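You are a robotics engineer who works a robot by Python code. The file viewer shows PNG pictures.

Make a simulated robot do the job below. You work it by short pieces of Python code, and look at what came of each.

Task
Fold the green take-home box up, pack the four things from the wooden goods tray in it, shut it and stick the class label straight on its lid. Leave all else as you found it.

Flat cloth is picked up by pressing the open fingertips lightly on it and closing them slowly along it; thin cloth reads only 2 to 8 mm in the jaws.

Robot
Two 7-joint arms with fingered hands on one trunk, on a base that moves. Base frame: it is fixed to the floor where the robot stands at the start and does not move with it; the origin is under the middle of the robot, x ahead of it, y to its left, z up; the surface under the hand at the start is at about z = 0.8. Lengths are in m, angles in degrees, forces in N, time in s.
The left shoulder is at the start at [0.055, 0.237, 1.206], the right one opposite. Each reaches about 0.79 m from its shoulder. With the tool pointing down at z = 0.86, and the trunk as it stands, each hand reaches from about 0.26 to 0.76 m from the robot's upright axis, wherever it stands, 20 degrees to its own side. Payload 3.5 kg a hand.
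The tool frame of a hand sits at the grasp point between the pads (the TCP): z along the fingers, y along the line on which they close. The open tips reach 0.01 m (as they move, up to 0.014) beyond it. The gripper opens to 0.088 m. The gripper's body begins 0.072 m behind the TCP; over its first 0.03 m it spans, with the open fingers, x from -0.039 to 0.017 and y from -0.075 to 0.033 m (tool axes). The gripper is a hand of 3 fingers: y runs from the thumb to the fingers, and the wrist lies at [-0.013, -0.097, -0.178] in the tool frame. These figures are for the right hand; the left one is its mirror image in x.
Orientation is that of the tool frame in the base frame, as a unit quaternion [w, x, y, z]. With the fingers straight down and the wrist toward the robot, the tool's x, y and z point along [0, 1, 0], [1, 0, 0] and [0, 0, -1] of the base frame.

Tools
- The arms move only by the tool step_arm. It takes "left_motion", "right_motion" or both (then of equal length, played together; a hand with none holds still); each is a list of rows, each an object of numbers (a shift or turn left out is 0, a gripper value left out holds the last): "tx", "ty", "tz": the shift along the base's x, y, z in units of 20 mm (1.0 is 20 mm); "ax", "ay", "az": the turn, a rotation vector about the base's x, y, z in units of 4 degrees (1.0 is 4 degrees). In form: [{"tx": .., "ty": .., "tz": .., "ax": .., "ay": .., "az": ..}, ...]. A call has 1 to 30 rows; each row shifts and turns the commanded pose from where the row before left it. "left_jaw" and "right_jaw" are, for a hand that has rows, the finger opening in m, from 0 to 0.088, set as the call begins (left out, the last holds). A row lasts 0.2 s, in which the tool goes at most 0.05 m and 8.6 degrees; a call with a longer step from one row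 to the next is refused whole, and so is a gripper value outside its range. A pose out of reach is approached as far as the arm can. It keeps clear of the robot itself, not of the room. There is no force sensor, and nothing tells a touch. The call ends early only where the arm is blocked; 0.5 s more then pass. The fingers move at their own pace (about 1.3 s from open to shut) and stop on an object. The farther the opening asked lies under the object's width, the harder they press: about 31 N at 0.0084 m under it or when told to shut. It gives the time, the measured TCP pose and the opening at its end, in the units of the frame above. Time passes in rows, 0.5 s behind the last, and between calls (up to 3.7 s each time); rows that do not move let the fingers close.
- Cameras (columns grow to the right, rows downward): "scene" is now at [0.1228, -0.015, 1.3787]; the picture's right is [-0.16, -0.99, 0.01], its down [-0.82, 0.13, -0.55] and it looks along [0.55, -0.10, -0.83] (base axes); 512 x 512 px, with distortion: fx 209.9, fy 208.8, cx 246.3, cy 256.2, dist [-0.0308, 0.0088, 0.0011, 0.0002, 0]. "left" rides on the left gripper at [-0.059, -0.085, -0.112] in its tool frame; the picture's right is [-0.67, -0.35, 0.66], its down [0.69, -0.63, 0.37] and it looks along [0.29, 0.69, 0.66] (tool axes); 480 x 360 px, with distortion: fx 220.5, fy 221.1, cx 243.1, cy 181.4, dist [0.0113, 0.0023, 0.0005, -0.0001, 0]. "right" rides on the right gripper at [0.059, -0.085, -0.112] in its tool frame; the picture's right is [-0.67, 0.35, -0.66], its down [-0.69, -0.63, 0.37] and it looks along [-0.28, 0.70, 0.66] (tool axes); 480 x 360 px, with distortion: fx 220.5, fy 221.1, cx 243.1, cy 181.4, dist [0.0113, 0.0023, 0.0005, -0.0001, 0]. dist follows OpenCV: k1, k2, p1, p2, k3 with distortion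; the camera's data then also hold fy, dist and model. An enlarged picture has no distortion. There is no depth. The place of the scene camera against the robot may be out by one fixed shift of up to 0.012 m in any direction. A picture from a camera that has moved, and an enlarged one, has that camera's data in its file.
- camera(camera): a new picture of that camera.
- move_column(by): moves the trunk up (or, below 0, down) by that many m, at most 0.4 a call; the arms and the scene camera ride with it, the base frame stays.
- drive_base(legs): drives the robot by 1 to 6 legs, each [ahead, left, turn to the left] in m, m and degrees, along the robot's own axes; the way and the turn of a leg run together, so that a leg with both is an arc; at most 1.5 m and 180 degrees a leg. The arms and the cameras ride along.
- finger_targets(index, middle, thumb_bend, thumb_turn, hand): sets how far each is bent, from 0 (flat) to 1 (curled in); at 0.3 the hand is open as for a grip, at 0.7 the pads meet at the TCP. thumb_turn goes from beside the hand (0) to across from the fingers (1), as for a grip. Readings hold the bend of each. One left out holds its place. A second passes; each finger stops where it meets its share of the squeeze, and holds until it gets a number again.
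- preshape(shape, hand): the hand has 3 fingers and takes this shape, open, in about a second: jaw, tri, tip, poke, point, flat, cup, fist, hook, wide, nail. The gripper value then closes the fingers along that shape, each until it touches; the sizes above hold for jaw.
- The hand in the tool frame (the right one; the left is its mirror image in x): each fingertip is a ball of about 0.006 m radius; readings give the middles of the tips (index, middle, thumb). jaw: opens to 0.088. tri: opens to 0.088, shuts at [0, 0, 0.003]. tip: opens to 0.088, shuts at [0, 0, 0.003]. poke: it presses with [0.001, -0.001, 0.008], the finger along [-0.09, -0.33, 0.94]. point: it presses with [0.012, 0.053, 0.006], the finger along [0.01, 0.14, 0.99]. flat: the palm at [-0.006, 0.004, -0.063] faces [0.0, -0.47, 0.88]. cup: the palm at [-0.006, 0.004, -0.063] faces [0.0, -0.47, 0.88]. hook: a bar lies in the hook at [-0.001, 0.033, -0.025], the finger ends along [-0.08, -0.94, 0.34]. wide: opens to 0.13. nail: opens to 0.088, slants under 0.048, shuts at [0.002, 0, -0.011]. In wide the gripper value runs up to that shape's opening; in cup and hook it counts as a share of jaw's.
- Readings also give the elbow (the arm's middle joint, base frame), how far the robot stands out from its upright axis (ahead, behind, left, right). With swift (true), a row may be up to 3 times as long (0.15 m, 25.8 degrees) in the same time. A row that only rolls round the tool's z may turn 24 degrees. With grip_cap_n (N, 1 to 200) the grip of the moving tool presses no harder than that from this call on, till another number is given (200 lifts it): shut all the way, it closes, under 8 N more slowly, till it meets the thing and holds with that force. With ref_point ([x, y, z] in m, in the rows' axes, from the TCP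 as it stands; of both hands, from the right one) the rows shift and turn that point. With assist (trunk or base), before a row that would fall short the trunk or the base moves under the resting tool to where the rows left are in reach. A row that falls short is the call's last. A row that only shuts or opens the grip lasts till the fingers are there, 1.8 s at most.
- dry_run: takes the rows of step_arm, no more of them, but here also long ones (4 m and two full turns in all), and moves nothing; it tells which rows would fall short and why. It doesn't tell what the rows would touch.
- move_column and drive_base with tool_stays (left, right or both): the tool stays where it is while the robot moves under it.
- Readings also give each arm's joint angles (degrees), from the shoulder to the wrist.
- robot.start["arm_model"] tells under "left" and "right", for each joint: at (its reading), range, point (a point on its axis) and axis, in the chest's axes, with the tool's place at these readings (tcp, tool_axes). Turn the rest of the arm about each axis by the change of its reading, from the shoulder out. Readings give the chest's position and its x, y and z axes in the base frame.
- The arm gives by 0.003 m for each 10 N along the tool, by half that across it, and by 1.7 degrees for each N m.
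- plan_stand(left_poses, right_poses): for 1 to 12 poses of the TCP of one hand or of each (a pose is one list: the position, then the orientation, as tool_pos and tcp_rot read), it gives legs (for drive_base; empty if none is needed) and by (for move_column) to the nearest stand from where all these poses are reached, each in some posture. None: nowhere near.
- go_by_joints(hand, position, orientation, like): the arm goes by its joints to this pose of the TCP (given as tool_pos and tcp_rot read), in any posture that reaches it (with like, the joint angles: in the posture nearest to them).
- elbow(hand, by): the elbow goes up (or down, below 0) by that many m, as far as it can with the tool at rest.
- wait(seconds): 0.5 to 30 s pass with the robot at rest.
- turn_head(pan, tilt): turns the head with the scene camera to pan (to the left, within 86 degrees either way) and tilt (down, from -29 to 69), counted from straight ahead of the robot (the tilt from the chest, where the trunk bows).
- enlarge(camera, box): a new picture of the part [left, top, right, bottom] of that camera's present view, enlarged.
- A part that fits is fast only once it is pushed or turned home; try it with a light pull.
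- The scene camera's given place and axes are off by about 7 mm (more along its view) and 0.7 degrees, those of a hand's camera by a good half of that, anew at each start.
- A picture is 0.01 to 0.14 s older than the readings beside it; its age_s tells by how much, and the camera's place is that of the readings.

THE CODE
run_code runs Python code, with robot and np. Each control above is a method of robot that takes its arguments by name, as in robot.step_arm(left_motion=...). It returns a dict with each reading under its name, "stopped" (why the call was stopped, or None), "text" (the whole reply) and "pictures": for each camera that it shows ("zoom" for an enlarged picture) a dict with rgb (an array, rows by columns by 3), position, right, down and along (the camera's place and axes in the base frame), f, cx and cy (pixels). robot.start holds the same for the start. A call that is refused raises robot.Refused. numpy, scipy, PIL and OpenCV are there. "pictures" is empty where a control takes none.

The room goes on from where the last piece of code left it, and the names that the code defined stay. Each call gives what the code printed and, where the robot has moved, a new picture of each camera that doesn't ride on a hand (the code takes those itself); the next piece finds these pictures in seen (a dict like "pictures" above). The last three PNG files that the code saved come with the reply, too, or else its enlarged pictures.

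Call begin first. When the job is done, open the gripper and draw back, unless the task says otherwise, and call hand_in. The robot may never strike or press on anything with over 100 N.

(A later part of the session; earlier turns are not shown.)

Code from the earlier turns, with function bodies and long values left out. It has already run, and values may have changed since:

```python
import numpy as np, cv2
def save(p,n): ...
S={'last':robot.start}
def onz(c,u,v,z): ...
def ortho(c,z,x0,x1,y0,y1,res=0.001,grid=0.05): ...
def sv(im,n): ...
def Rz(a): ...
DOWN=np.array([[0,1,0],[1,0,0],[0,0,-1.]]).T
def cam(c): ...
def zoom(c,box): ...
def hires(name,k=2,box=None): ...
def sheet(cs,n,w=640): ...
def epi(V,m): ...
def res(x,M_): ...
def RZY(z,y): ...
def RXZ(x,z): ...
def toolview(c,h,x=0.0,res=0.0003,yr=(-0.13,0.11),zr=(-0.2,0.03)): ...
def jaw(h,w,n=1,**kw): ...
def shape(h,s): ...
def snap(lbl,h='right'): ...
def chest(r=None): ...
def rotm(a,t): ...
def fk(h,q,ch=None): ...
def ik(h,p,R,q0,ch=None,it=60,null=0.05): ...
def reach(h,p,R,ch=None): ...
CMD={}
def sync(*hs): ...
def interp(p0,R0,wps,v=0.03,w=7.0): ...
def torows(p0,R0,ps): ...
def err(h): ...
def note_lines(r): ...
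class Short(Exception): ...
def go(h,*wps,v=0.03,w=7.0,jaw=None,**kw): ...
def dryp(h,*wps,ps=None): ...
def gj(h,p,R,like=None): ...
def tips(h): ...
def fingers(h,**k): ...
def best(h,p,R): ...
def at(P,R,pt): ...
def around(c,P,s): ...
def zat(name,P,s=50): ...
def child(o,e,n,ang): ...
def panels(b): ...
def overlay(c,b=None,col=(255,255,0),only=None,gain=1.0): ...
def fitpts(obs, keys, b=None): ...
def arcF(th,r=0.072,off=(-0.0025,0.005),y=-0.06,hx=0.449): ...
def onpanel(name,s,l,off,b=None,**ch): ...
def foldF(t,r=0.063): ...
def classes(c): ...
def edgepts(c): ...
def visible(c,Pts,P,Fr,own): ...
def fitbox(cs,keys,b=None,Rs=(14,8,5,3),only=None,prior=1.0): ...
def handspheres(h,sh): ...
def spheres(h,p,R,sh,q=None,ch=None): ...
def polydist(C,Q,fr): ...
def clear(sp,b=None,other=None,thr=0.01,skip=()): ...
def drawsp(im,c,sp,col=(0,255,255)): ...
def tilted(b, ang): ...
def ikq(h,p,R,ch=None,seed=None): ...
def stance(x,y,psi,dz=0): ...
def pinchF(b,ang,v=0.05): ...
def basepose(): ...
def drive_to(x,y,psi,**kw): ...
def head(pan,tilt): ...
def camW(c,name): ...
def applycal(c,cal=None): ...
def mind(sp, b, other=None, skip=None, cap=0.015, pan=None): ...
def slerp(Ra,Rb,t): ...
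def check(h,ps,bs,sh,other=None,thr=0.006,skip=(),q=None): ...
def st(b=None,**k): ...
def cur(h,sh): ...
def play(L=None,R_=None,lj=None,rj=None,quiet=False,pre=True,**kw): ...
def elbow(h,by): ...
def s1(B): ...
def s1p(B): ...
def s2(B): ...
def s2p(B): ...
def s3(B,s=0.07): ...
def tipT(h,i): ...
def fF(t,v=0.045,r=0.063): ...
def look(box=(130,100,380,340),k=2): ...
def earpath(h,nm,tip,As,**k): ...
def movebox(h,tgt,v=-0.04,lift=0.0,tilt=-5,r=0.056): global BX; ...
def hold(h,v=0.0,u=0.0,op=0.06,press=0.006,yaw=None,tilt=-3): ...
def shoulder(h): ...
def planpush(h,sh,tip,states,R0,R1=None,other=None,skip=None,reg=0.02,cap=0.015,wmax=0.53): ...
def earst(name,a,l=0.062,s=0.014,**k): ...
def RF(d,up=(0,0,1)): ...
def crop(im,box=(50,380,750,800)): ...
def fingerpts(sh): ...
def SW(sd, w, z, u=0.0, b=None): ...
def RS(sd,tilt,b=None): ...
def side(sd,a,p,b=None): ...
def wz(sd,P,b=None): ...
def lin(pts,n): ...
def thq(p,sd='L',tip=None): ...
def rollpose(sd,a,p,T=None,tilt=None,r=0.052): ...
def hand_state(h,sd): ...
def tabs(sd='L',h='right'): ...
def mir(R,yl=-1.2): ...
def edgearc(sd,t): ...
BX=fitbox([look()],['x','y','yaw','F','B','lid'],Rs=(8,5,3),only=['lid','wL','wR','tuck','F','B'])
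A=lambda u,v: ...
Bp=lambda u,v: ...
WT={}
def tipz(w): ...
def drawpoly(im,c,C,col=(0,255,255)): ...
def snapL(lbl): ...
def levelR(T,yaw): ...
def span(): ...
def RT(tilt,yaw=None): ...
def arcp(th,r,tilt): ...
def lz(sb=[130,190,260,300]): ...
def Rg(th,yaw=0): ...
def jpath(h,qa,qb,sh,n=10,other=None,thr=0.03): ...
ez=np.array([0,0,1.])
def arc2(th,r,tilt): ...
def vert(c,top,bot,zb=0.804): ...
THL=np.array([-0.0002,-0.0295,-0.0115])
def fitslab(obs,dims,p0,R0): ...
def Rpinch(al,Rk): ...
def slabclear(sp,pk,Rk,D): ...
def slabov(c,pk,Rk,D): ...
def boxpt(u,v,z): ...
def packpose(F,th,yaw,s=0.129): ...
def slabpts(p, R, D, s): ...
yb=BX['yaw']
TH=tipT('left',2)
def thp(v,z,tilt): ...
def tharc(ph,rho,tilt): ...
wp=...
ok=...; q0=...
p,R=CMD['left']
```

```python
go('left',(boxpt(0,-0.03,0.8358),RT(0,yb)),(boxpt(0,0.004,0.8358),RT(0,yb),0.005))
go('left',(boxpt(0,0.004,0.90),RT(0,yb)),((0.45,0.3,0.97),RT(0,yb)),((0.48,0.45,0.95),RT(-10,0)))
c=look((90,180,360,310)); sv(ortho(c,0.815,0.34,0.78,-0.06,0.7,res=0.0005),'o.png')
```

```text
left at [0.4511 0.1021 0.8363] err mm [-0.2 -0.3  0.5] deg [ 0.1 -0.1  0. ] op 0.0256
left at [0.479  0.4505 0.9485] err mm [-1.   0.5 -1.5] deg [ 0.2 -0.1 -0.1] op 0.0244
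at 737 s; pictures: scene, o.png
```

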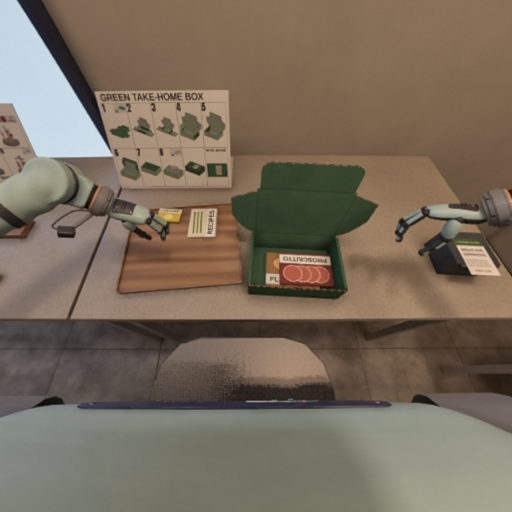

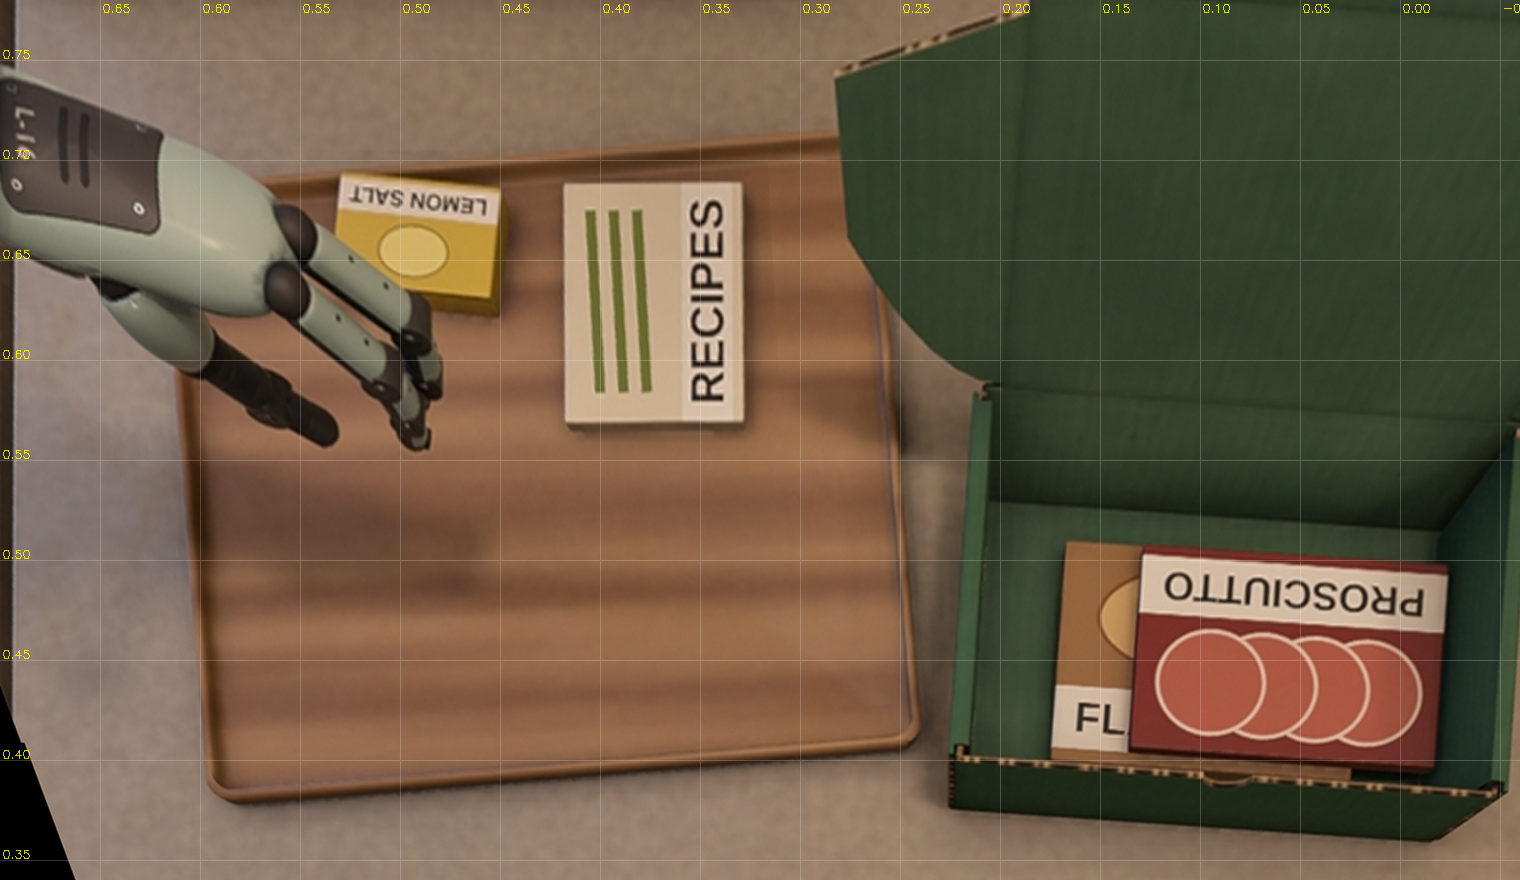

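```python
go('left',((0.45,0.3,0.97),RT(0,yb)),(boxpt(0,-0.0,0.93),RT(0,yb)),v=0.04)
shape('left','wide'); jaw('left',0.105)
print(S['last']['left_fingertips'])
go('left',(boxpt(0,-0.034,0.89),RT(0,yb)),(boxpt(0,-0.034,0.836),RT(0,yb),0.015))
print(clear(cur('left',0.105),BX,None,0.02))
for z in [0.832,0.829,0.827]:
    go('left',(boxpt(0,-0.034,z),RT(0,yb)))
    if err('left')[0][2]>0.0012: break
print(tips('left'))
sv(sheet([cam('left'),zoom('scene',[235,215,355,305])],2,800),'l.png')
```

```text
left at [0.451  0.0976 0.929 ] err mm [-0.  -0.8 -1. ] deg [0. 0. 0.] op 0.0244
[[-0.005, 0.0541, -0.0007], [0.0085, 0.056, -0.0012], [0.0001, -0.0549, -0.0012]]
left at [0.4472 0.0633 0.8336] err mm [-1.5 -1.2 -2.4] deg [0. 0. 0.] op 0.1049
{('m0', 'pR'): 19.5, ('m1', 'iR'): 16.7, ('m0', 'iR'): 18.7, ('m2', 'iR'): 19.1}
left at [0.4496 0.0642 0.8311] err mm [ 0.8 -0.3 -0.9] deg [0. 0. 0.] op 0.1049
left at [0.4497 0.0644 0.8296] err mm [ 1.  -0.1  0.6] deg [-0.3 -0.   0. ] op 0.1057
left at [0.4499 0.0653 0.8293] err mm [1.1 0.9 2.3] deg [-0.6  0.1  0.2] op 0.1057
[[0.4411 0.0079 0.833 ]
 [0.4564 0.0057 0.8324]
 [0.4537 0.1248 0.8323]]
at 746 s; pictures: scene, l.png
```

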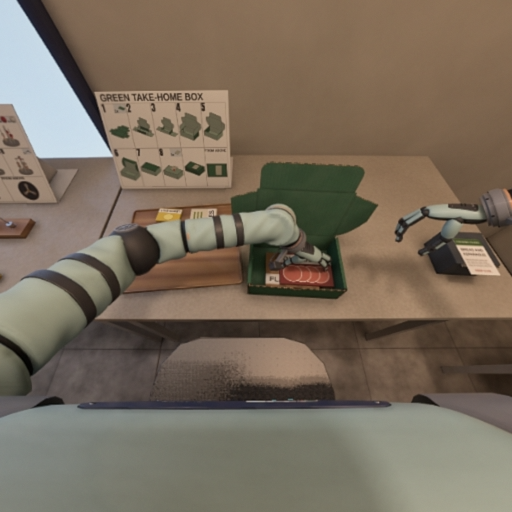

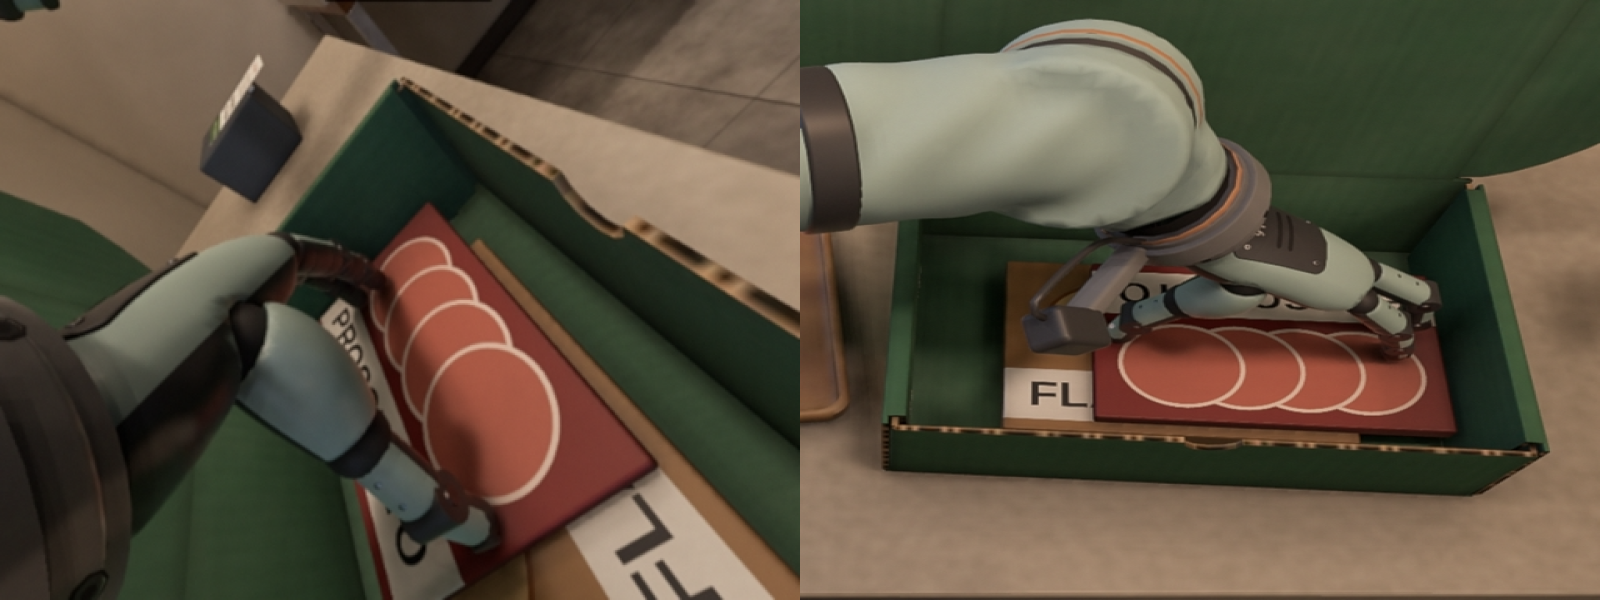

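```python
go('left',(boxpt(0,-0.034,0.828),RT(0,yb)),(boxpt(0,-0.019,0.828),RT(0,yb),0.005))
sv(sheet([cam('left'),zoom('scene',[235,215,355,305])],2,800),'l.png')
```

```text
left at [0.4496 0.0784 0.8291] err mm [-0.1 -1.1  1.1] deg [-0.6  0.1 -0.1] op 0.1064
at 747 s; pictures: scene, l.png
```

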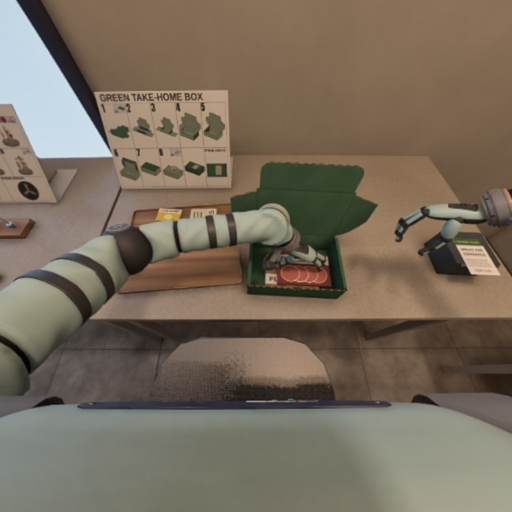

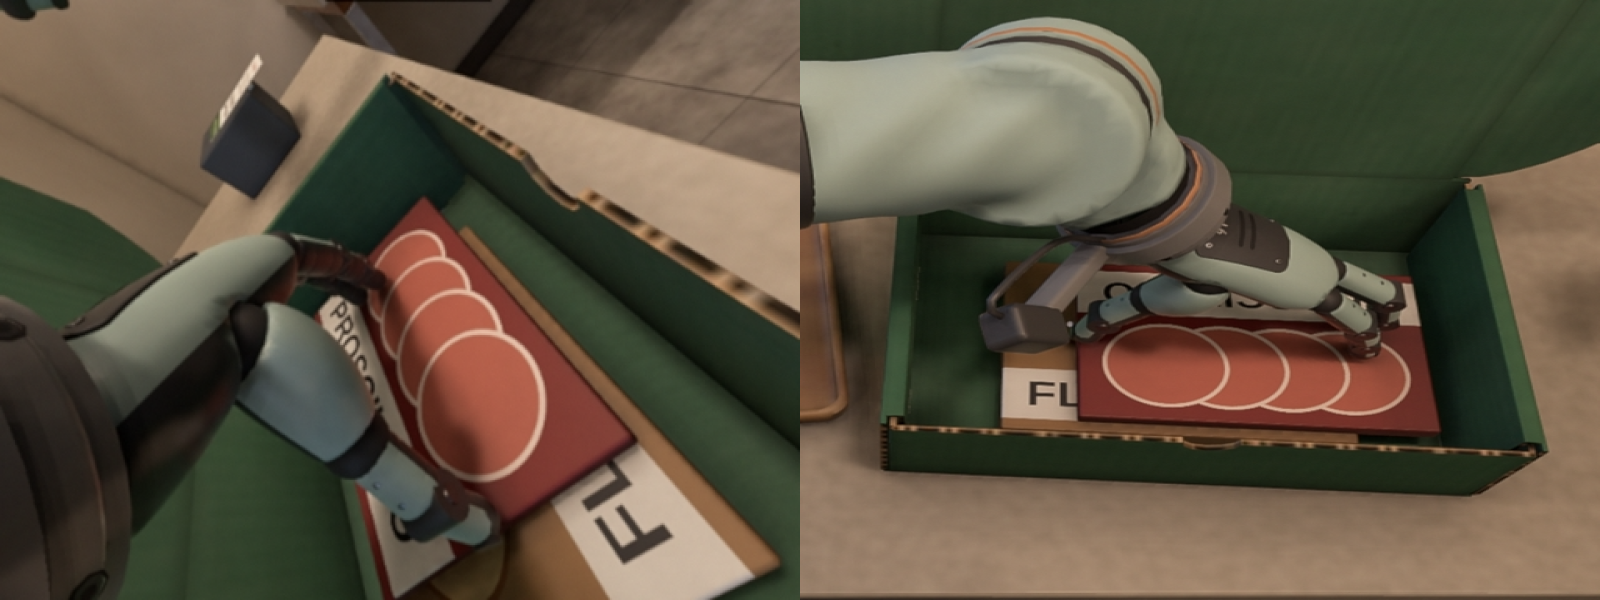

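```python
R0=RT(0,yb)
go('left',(boxpt(0,-0.019,0.838),R0),(boxpt(0,-0.034,0.838),R0),(boxpt(0,-0.034,0.8255),R0,0.006),(boxpt(0,-0.034,0.8255),R0),(boxpt(0,-0.012,0.8255),R0,0.004))
sv(sheet([cam('left'),zoom('scene',[235,215,355,305])],2,800),'l.png')
```

```text
left at [0.4492 0.0837 0.8287] err mm [-1.  -2.7  3.2] deg [-0.8  0.2  0. ] op 0.107
at 750 s; pictures: scene, l.png
```

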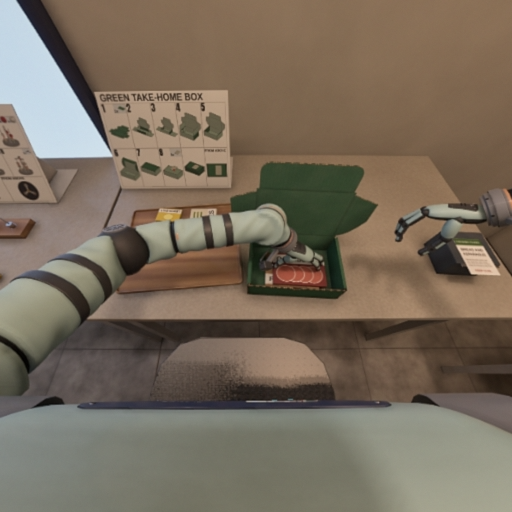

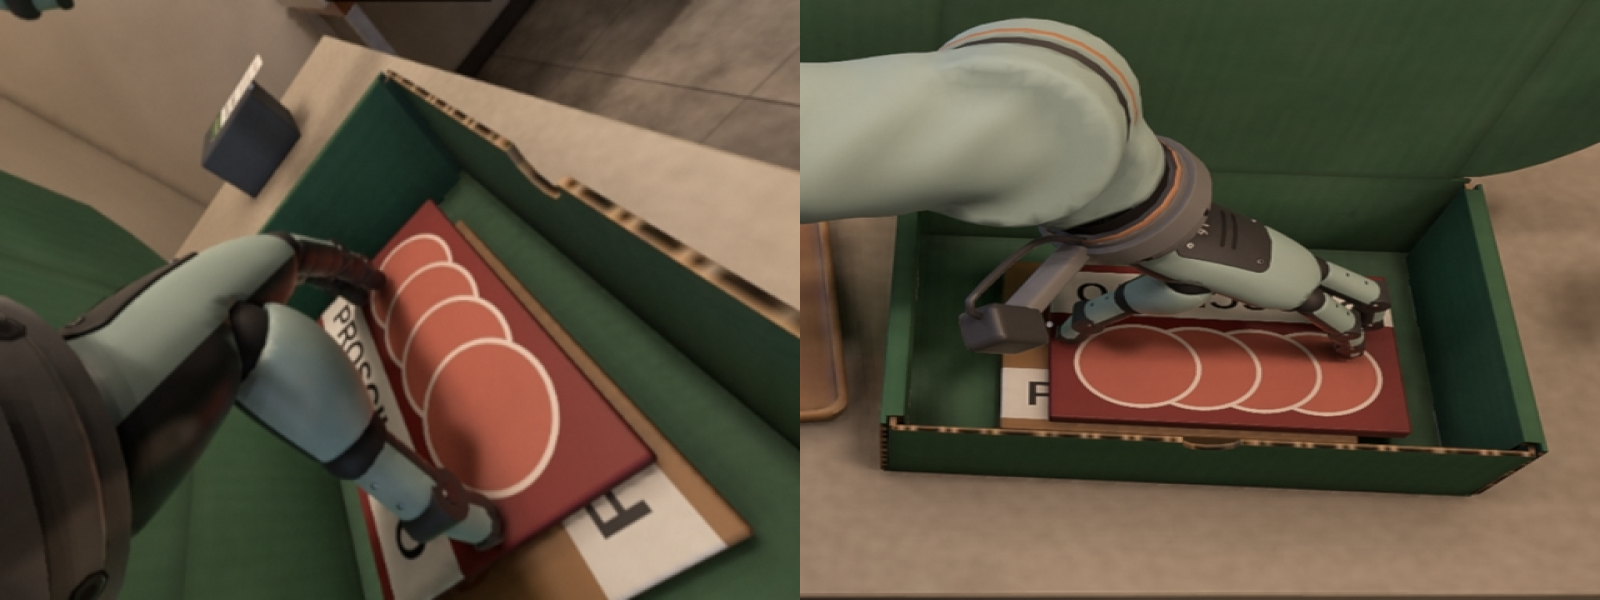

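```python
def stroke(v0,v1): go('left',(CMD['left'][0]*[1,1,0]+ez*0.838,R0),(boxpt(0,v0,0.838),R0),(boxpt(0,v0,0.8255),R0,0.006),(boxpt(0,v0,0.8255),R0),(boxpt(0,v1,0.8255),R0,0.004),quiet=True)
stroke(-0.024,-0.004); stroke(-0.016,0.002)
go('left',(boxpt(0,0.0,0.84),R0,0.01),(boxpt(0,0.0,0.92),R0),((0.45,0.3,0.97),R0),((0.46,0.45,0.95),RT(-10,0)),v=0.04)
c=look((90,180,360,310)); sv(ortho(c,0.826,0.34,0.58,-0.06,0.26,res=0.0004,grid=0.02),'o.png')
sv(ortho(c,0.811,0.36,0.76,0.2,0.66,res=0.0005,grid=0.02),'o2.png')
```

```text
left at [0.4587 0.4501 0.949 ] err mm [-1.3  0.1 -1. ] deg [0.  0.  0.1] op 0.1057
at 759 s; pictures: scene, o.png, o2.png
```

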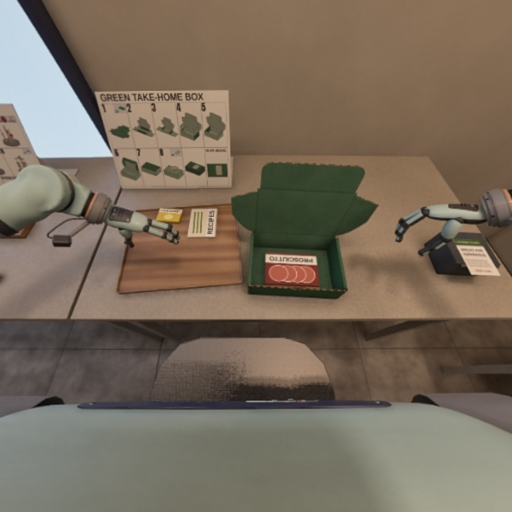

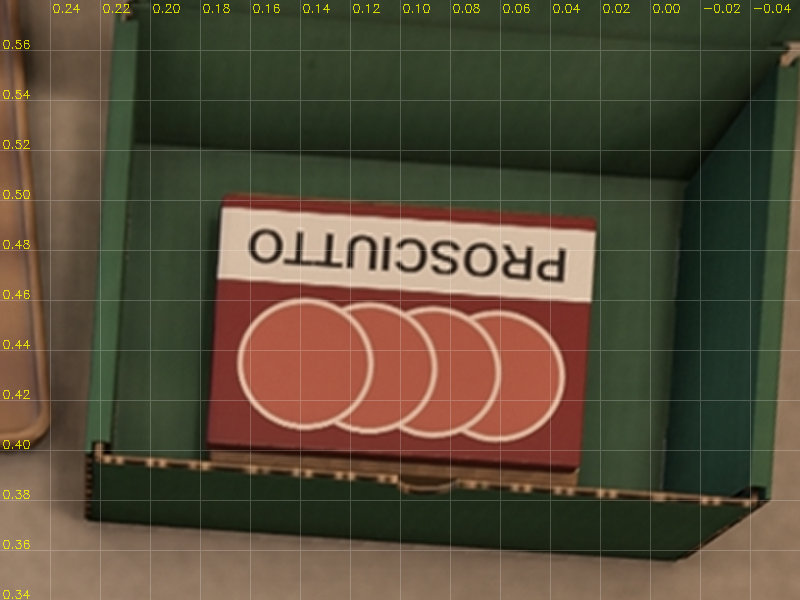

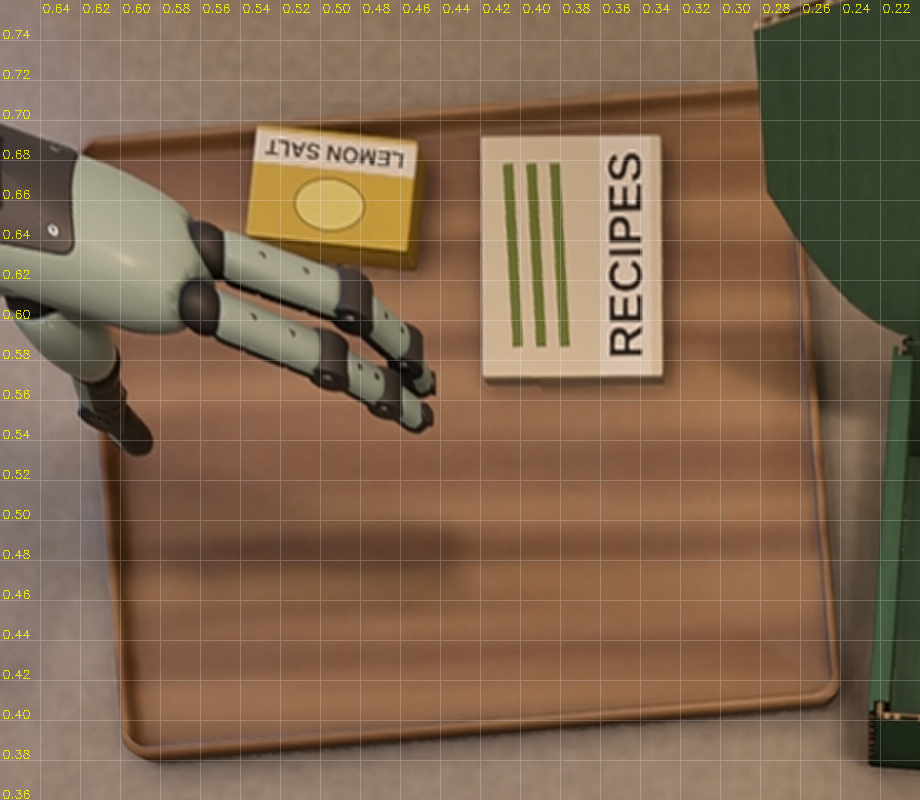

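```python
shape('left','jaw'); jaw('left',0.002)
R0=Rz(-20)@DOWN
go('left',((0.48,0.575,0.90),R0),((0.48,0.578,0.825),R0,0.02),((0.48,0.578,0.816),R0,0.004),v=0.04)
print(tips('left'))
go('left',((0.48,0.578,0.8148),R0),((0.478,0.622,0.8148),R0,0.006))
print(tips('left'))
go('left',((0.478,0.615,0.82),R0),((0.44,0.68,0.92),R0))
c=look((90,180,260,310)); sv(ortho(c,0.811,0.36,0.76,0.2,0.70,res=0.0005,grid=0.02),'o2.png')
```

```text
left at [0.4782 0.5795 0.8151] err mm [-1.8  1.5 -0.9] deg [0.2 0.2 0.3] op 0.0022
[[0.4833 0.5729 0.8125]
 [0.4878 0.5849 0.8108]
 [0.4714 0.5823 0.8136]]
left at [0.4759 0.6203 0.8138] err mm [-2.1 -1.7 -1. ] deg [0.1 0.2 0.3] op 0.0044
[[0.4805 0.6129 0.8103]
 [0.4863 0.6264 0.8107]
 [0.4691 0.6231 0.8123]]
left at [0.44   0.6809 0.9175] err mm [-0.   0.9 -2.5] deg [0.2 0.1 0.3] op 0.002
at 771 s; pictures: scene, o2.png
```

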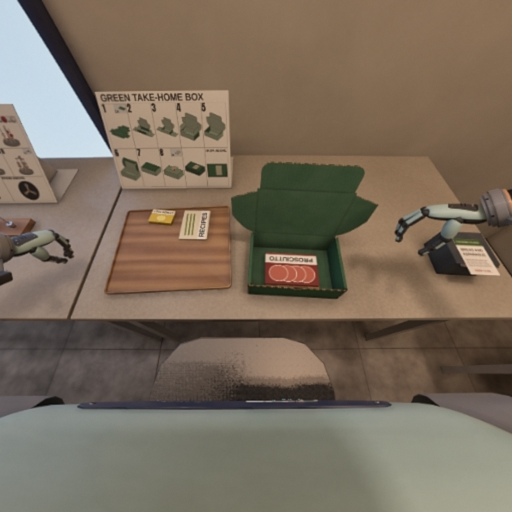

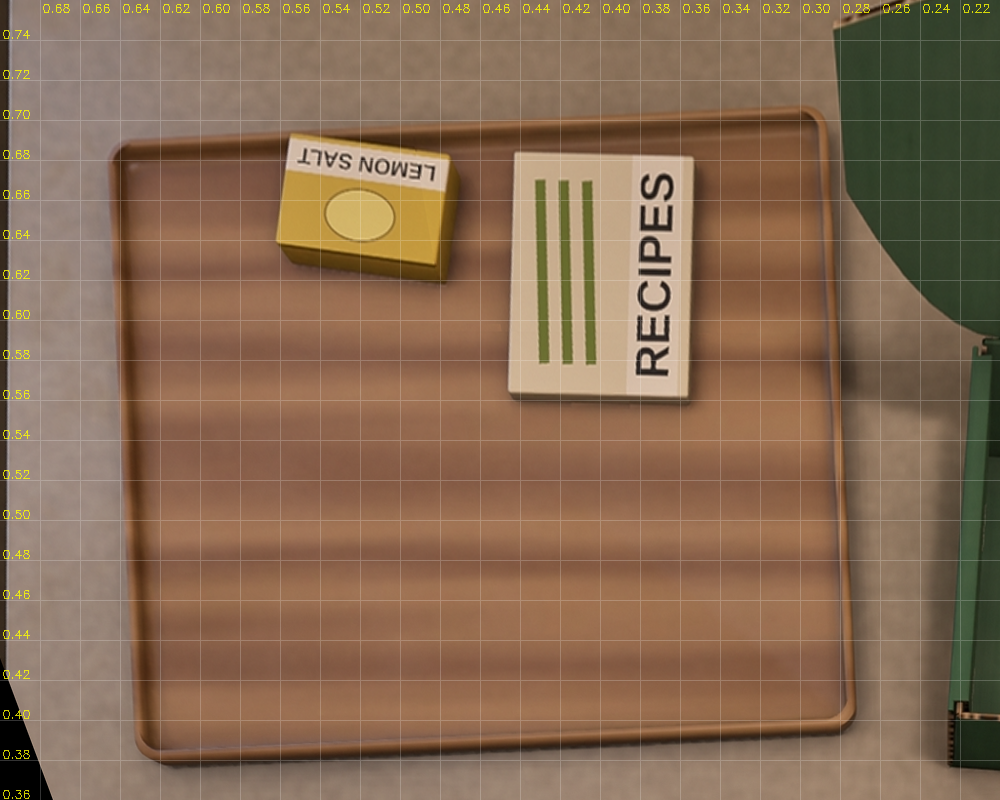

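```python
shape('left','wide'); jaw('left',0.104)
Rr_,off=levelR(WT[0.09],-1.4-90); print(Rr_,off)
Pr=np.array([0.612,0.3995,0.8098]); 
wp=[((0.52,0.50,0.92),Rz(-50)@DOWN),at(Pr+ez*0.05,Rr_,off),at(Pr+ez*0.004,Rr_,off)+(0.015,)]
print(dryp('left',*wp))
go('left',*wp,v=0.04)
print(tips('left'))
sv(sheet([cam('left'),zoom('scene',[140,180,250,262])],2,800),'l.png')
```

```text
[[ 0.9988 -0.0244  0.0426]
 [-0.0241 -0.9997 -0.0081]
 [ 0.0428  0.0071 -0.9991]] [0.0011 0.0004 0.0021]
every row is in reach
left at [0.61   0.402  0.8128] err mm [-0.8  2.1 -3. ] deg [0.4 0.2 0. ] op 0.1041
[[0.6048 0.3453 0.816 ]
 [0.6173 0.3441 0.8138]
 [0.6117 0.46   0.816 ]]
at 778 s; pictures: scene, l.png
```

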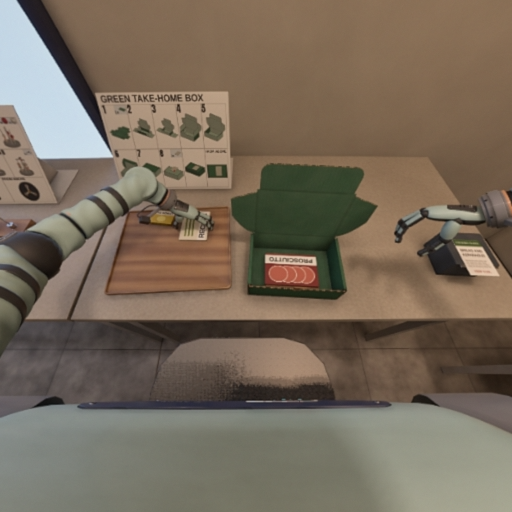

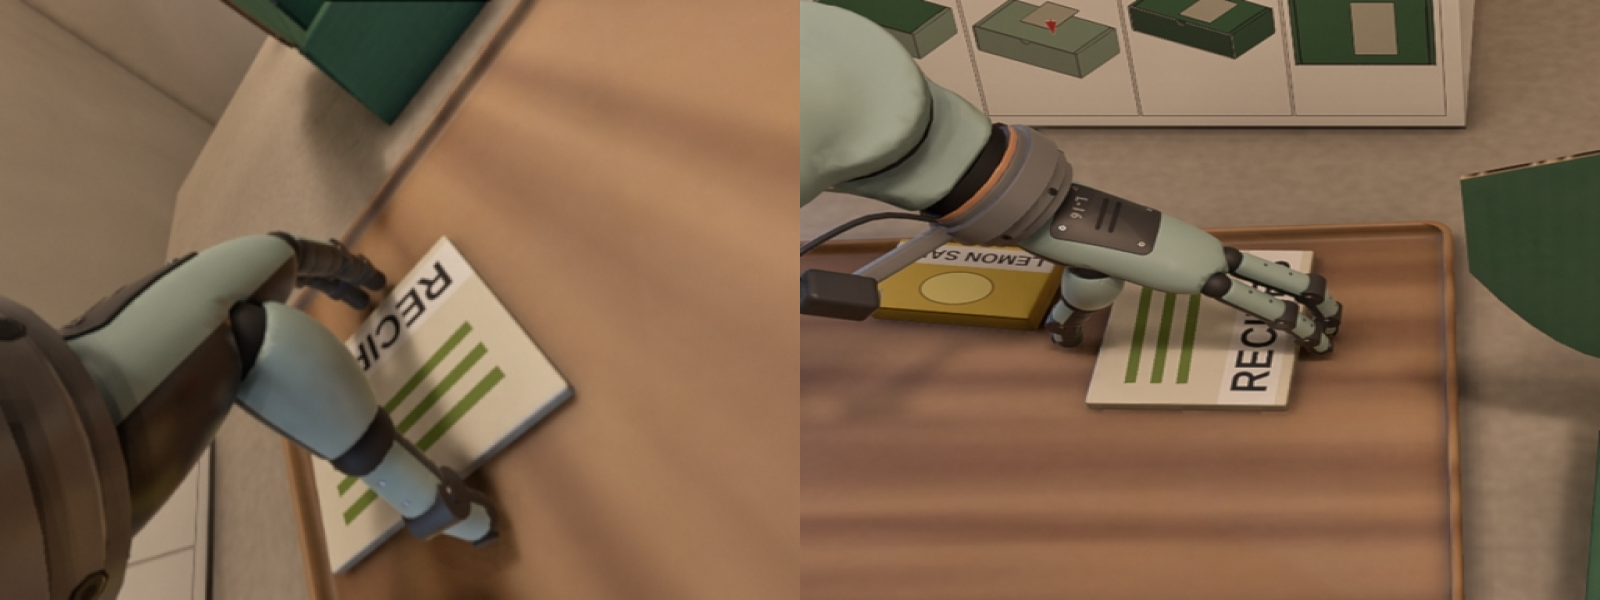

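```python
p,R=CMD['left']; go('left',(p+[0,-0.002,-0.002],R),quiet=True)
r=jaw('left',0.08,grip_cap_n=8); print(r['left_opening'],tips('left'),err('left'))
c1=cam('left')
p,R=CMD['left']; go('left',(p+[-0.03,0,0.001],R),v=0.012); print(tips('left'))
sv(sheet([c1,cam('left'),zoom('scene',[140,180,250,262])],2,800),'l.png')
```

```text
0.0866 [[0.604  0.3512 0.8118]
 [0.6184 0.3505 0.812 ]
 [0.6105 0.4499 0.8131]] (array([-0.0007,  0.0017,  0.0006]), array([ 0.0556, -0.0292,  0.035 ]))
left at [0.5802 0.3989 0.8143] err mm [-0.6  1.  -0.5] deg [ 0.2 -0.   0.2] op 0.0864
[[0.5742 0.3505 0.8116]
 [0.5894 0.3498 0.8124]
 [0.5817 0.45   0.8124]]
at 781 s; pictures: scene, l.png
```

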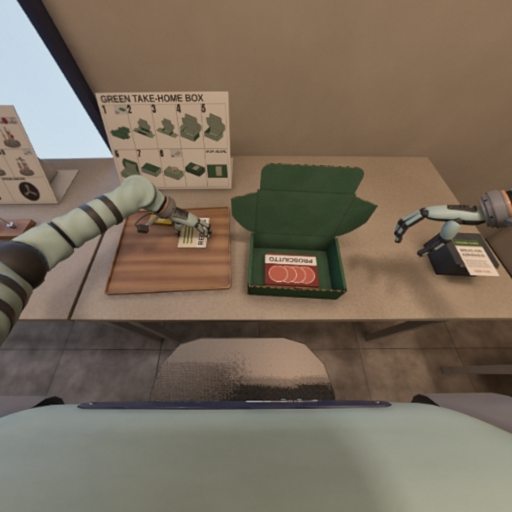

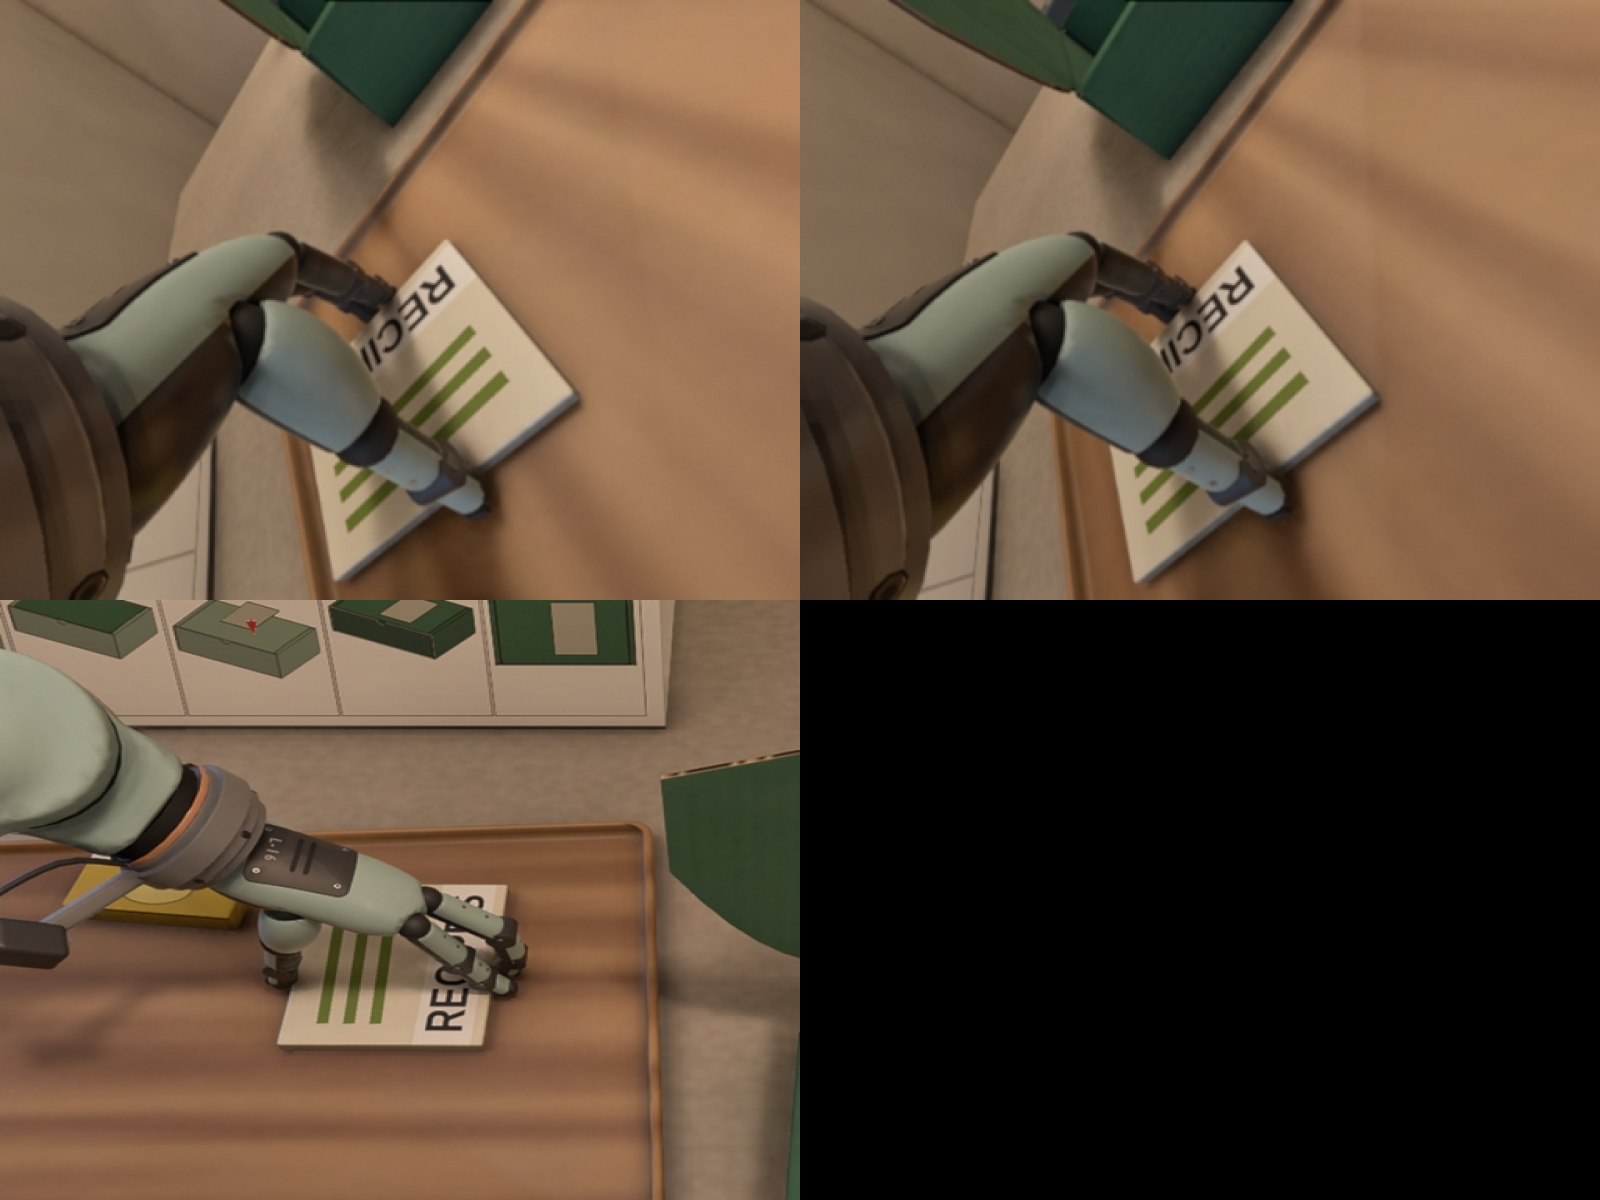

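```python
p,R=CMD['left']
ctr=np.array([0.593,0.399,0]); rel=p-ctr
def sl(c,a): return (np.array([c[0],c[1],0])+Rz(a)@rel,Rz(a)@R)
wp=[sl((0.54,0.39),30),sl((0.50,0.385),62),sl((0.485,0.375),94.2),sl((0.486,0.348),94.2)]
go('left',*wp,v=0.015,w=5); print(tips('left'))
sv(sheet([cam('left'),zoom('scene',[140,210,250,292])],2,800),'l.png')
```

```text
left at [0.4858 0.3376 0.814 ] err mm [-2.2  1.7 -0.8] deg [ 0.1  0.4 -0.1] op 0.0836
[[0.536  0.3353 0.8119]
 [0.5356 0.3494 0.8113]
 [0.4372 0.3363 0.8122]]
at 786 s; pictures: scene, l.png
```

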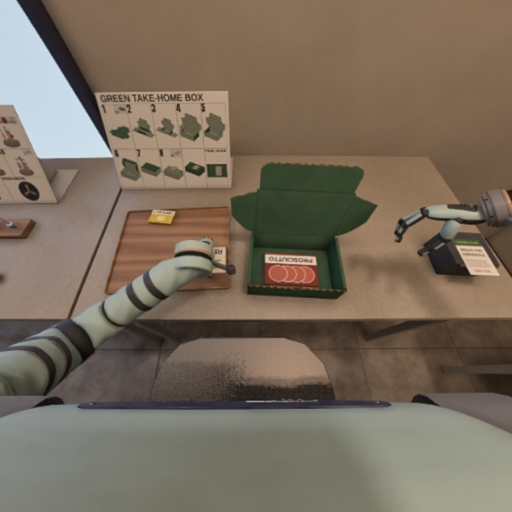

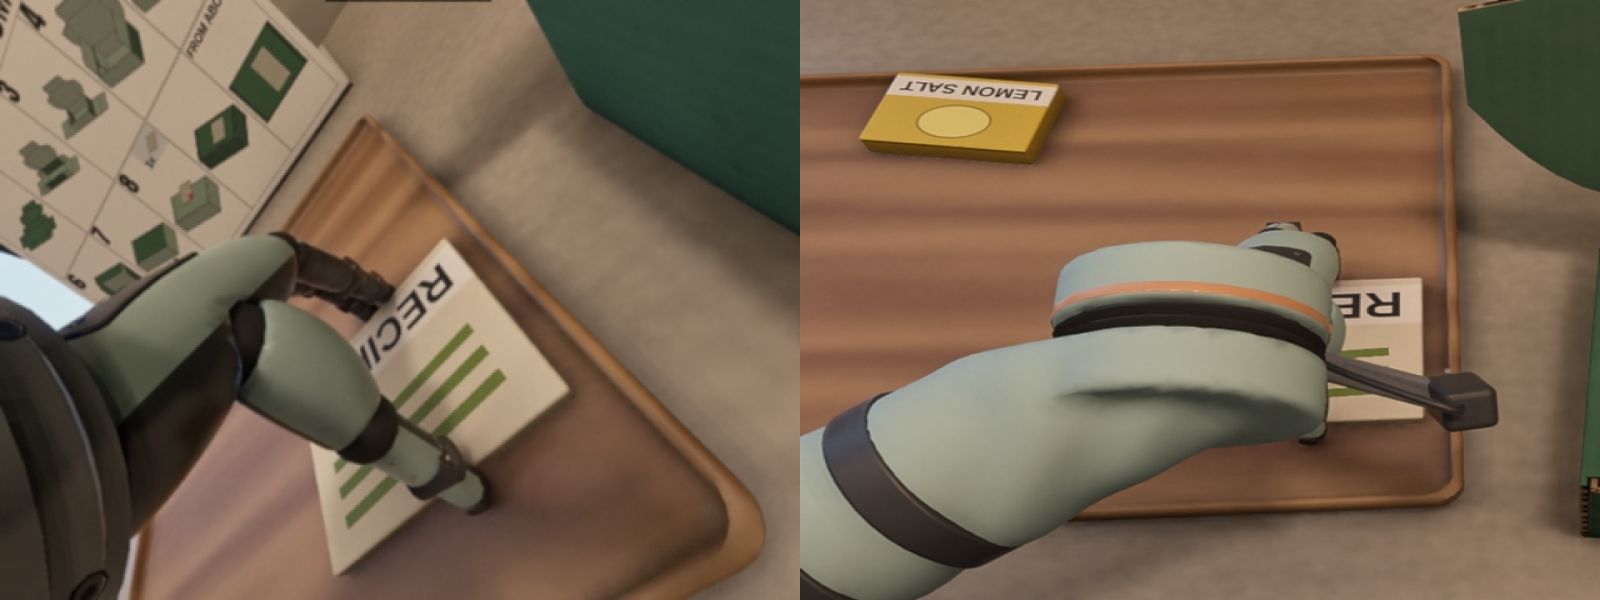

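```python
jaw('left',0.105,grip_cap_n=200)
p,R=CMD['left']; go('left',(p+ez*0.04,R,0.02),((0.47,0.44,0.88),Rz(-45)@DOWN),at((0.48,0.47,0.86),RT(-14,2.8),THL),v=0.04)
shape('left','nail'); jaw('left',0.046); fingers('left',index=0.9)
print(tipT('left',2))
cz=zoom('scene',[170,225,245,285]); save(cz,'z.png'); cL=hires('left',2); save(cL,'l.png')
```

```text
left at [0.4824 0.4408 0.8546] err mm [ 0.7  2.2 -1.4] deg [-0.   0.2 -0.1] op 0.1073
[-0.0005 -0.0305 -0.0112]
at 794 s; pictures: scene, z.png, l.png
```

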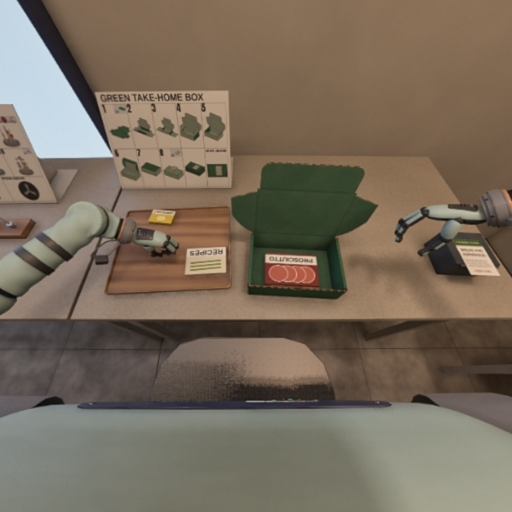

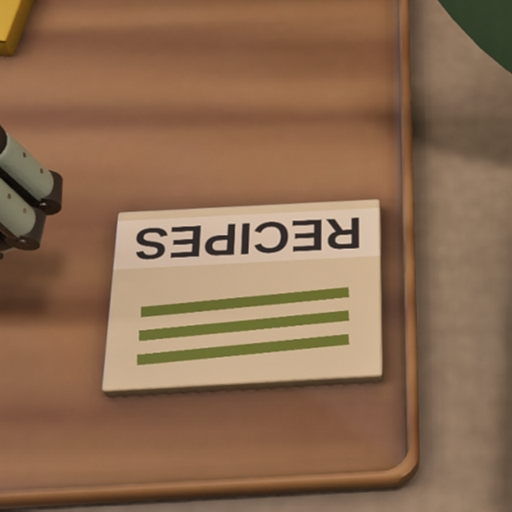

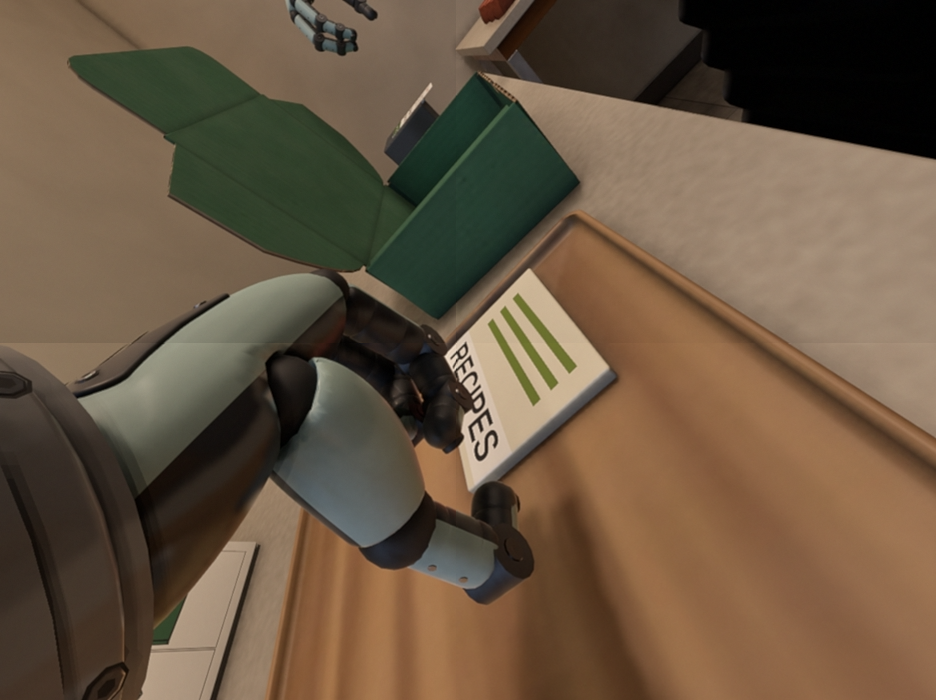

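```python
C=np.array([onz(cz,u,v,0.811) for u,v in [(103,390),(382,375),(379,199),(118,212)]]); print(C, C.mean(0))
b0=onz(cz,403,375,0.811); b1=onz(cz,396,200,0.811); print(b0,b1)
yawP=float(np.degrees(np.arctan2((b1-b0)[1],(b1-b0)[0]))); print(yawP); yawP=2.9
ey=Rz(yawP)@np.array([0,1,0]); ex=Rz(yawP)@np.array([1,0,0])
ctr=C.mean(0); PV=ctr+ey*(((b0+b1)/2-ctr)@ey); PV[2]=0.8078; print(PV)
THL=np.array([-0.0003,-0.030,-0.0113]); L_=0.12
go('left',at(PV+ey*0.152+ez*0.03,RT(-16,yawP),THL),at(PV+ey*0.148+ez*0.008,RT(-16,yawP),THL)+(0.012,),quiet=True)
ps=[at(PV+ey*(L_+r)+ez*z,RT(-16,yawP),THL) for r,z in [(0.023,0.004),(0.019,0.002),(0.016,0.002),(0.013,0.002),(0.010,0.002),(0.007,0.002),(0.004,0.002),(0.002,0.0025),(0.0015,0.0035)]]
ps+=[arc2(th,L_+r,ti) for th,r,ti in [(5,0.001,-21),(11,0.0005,-26),(18,0.0005,-31),(26,0.0002,-36),(34,0.0,-41),(42,-0.0004,-45),(50,-0.0008,-49),(57,-0.0012,-53)]]
play(L=ps)
print(tips('left'))
cz=zoom('scene',[170,215,260,300]); cL=hires('left',2); save(cz,'z.png'); save(cL,'l.png')
```

```text
[[0.4384 0.4083 0.811 ]
 [0.4446 0.2889 0.811 ]
 [0.5341 0.2939 0.811 ]
 [0.528  0.4135 0.811 ]] [0.4863 0.3512 0.811 ]
[0.4445 0.2799 0.811 ] [0.5335 0.286  0.811 ]
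3.9388683056746983
[0.4897 0.283  0.8078]
left at [0.4889 0.3244 0.9241] err mm [ 0.8  3.8 -0.5] deg [0.2 0.  0.2] op 0.0116
[[0.4832 0.3583 0.9323]
 [0.4954 0.3578 0.9449]
 [0.4868 0.3503 0.9069]]
at 799 s; pictures: scene, z.png, l.png
```

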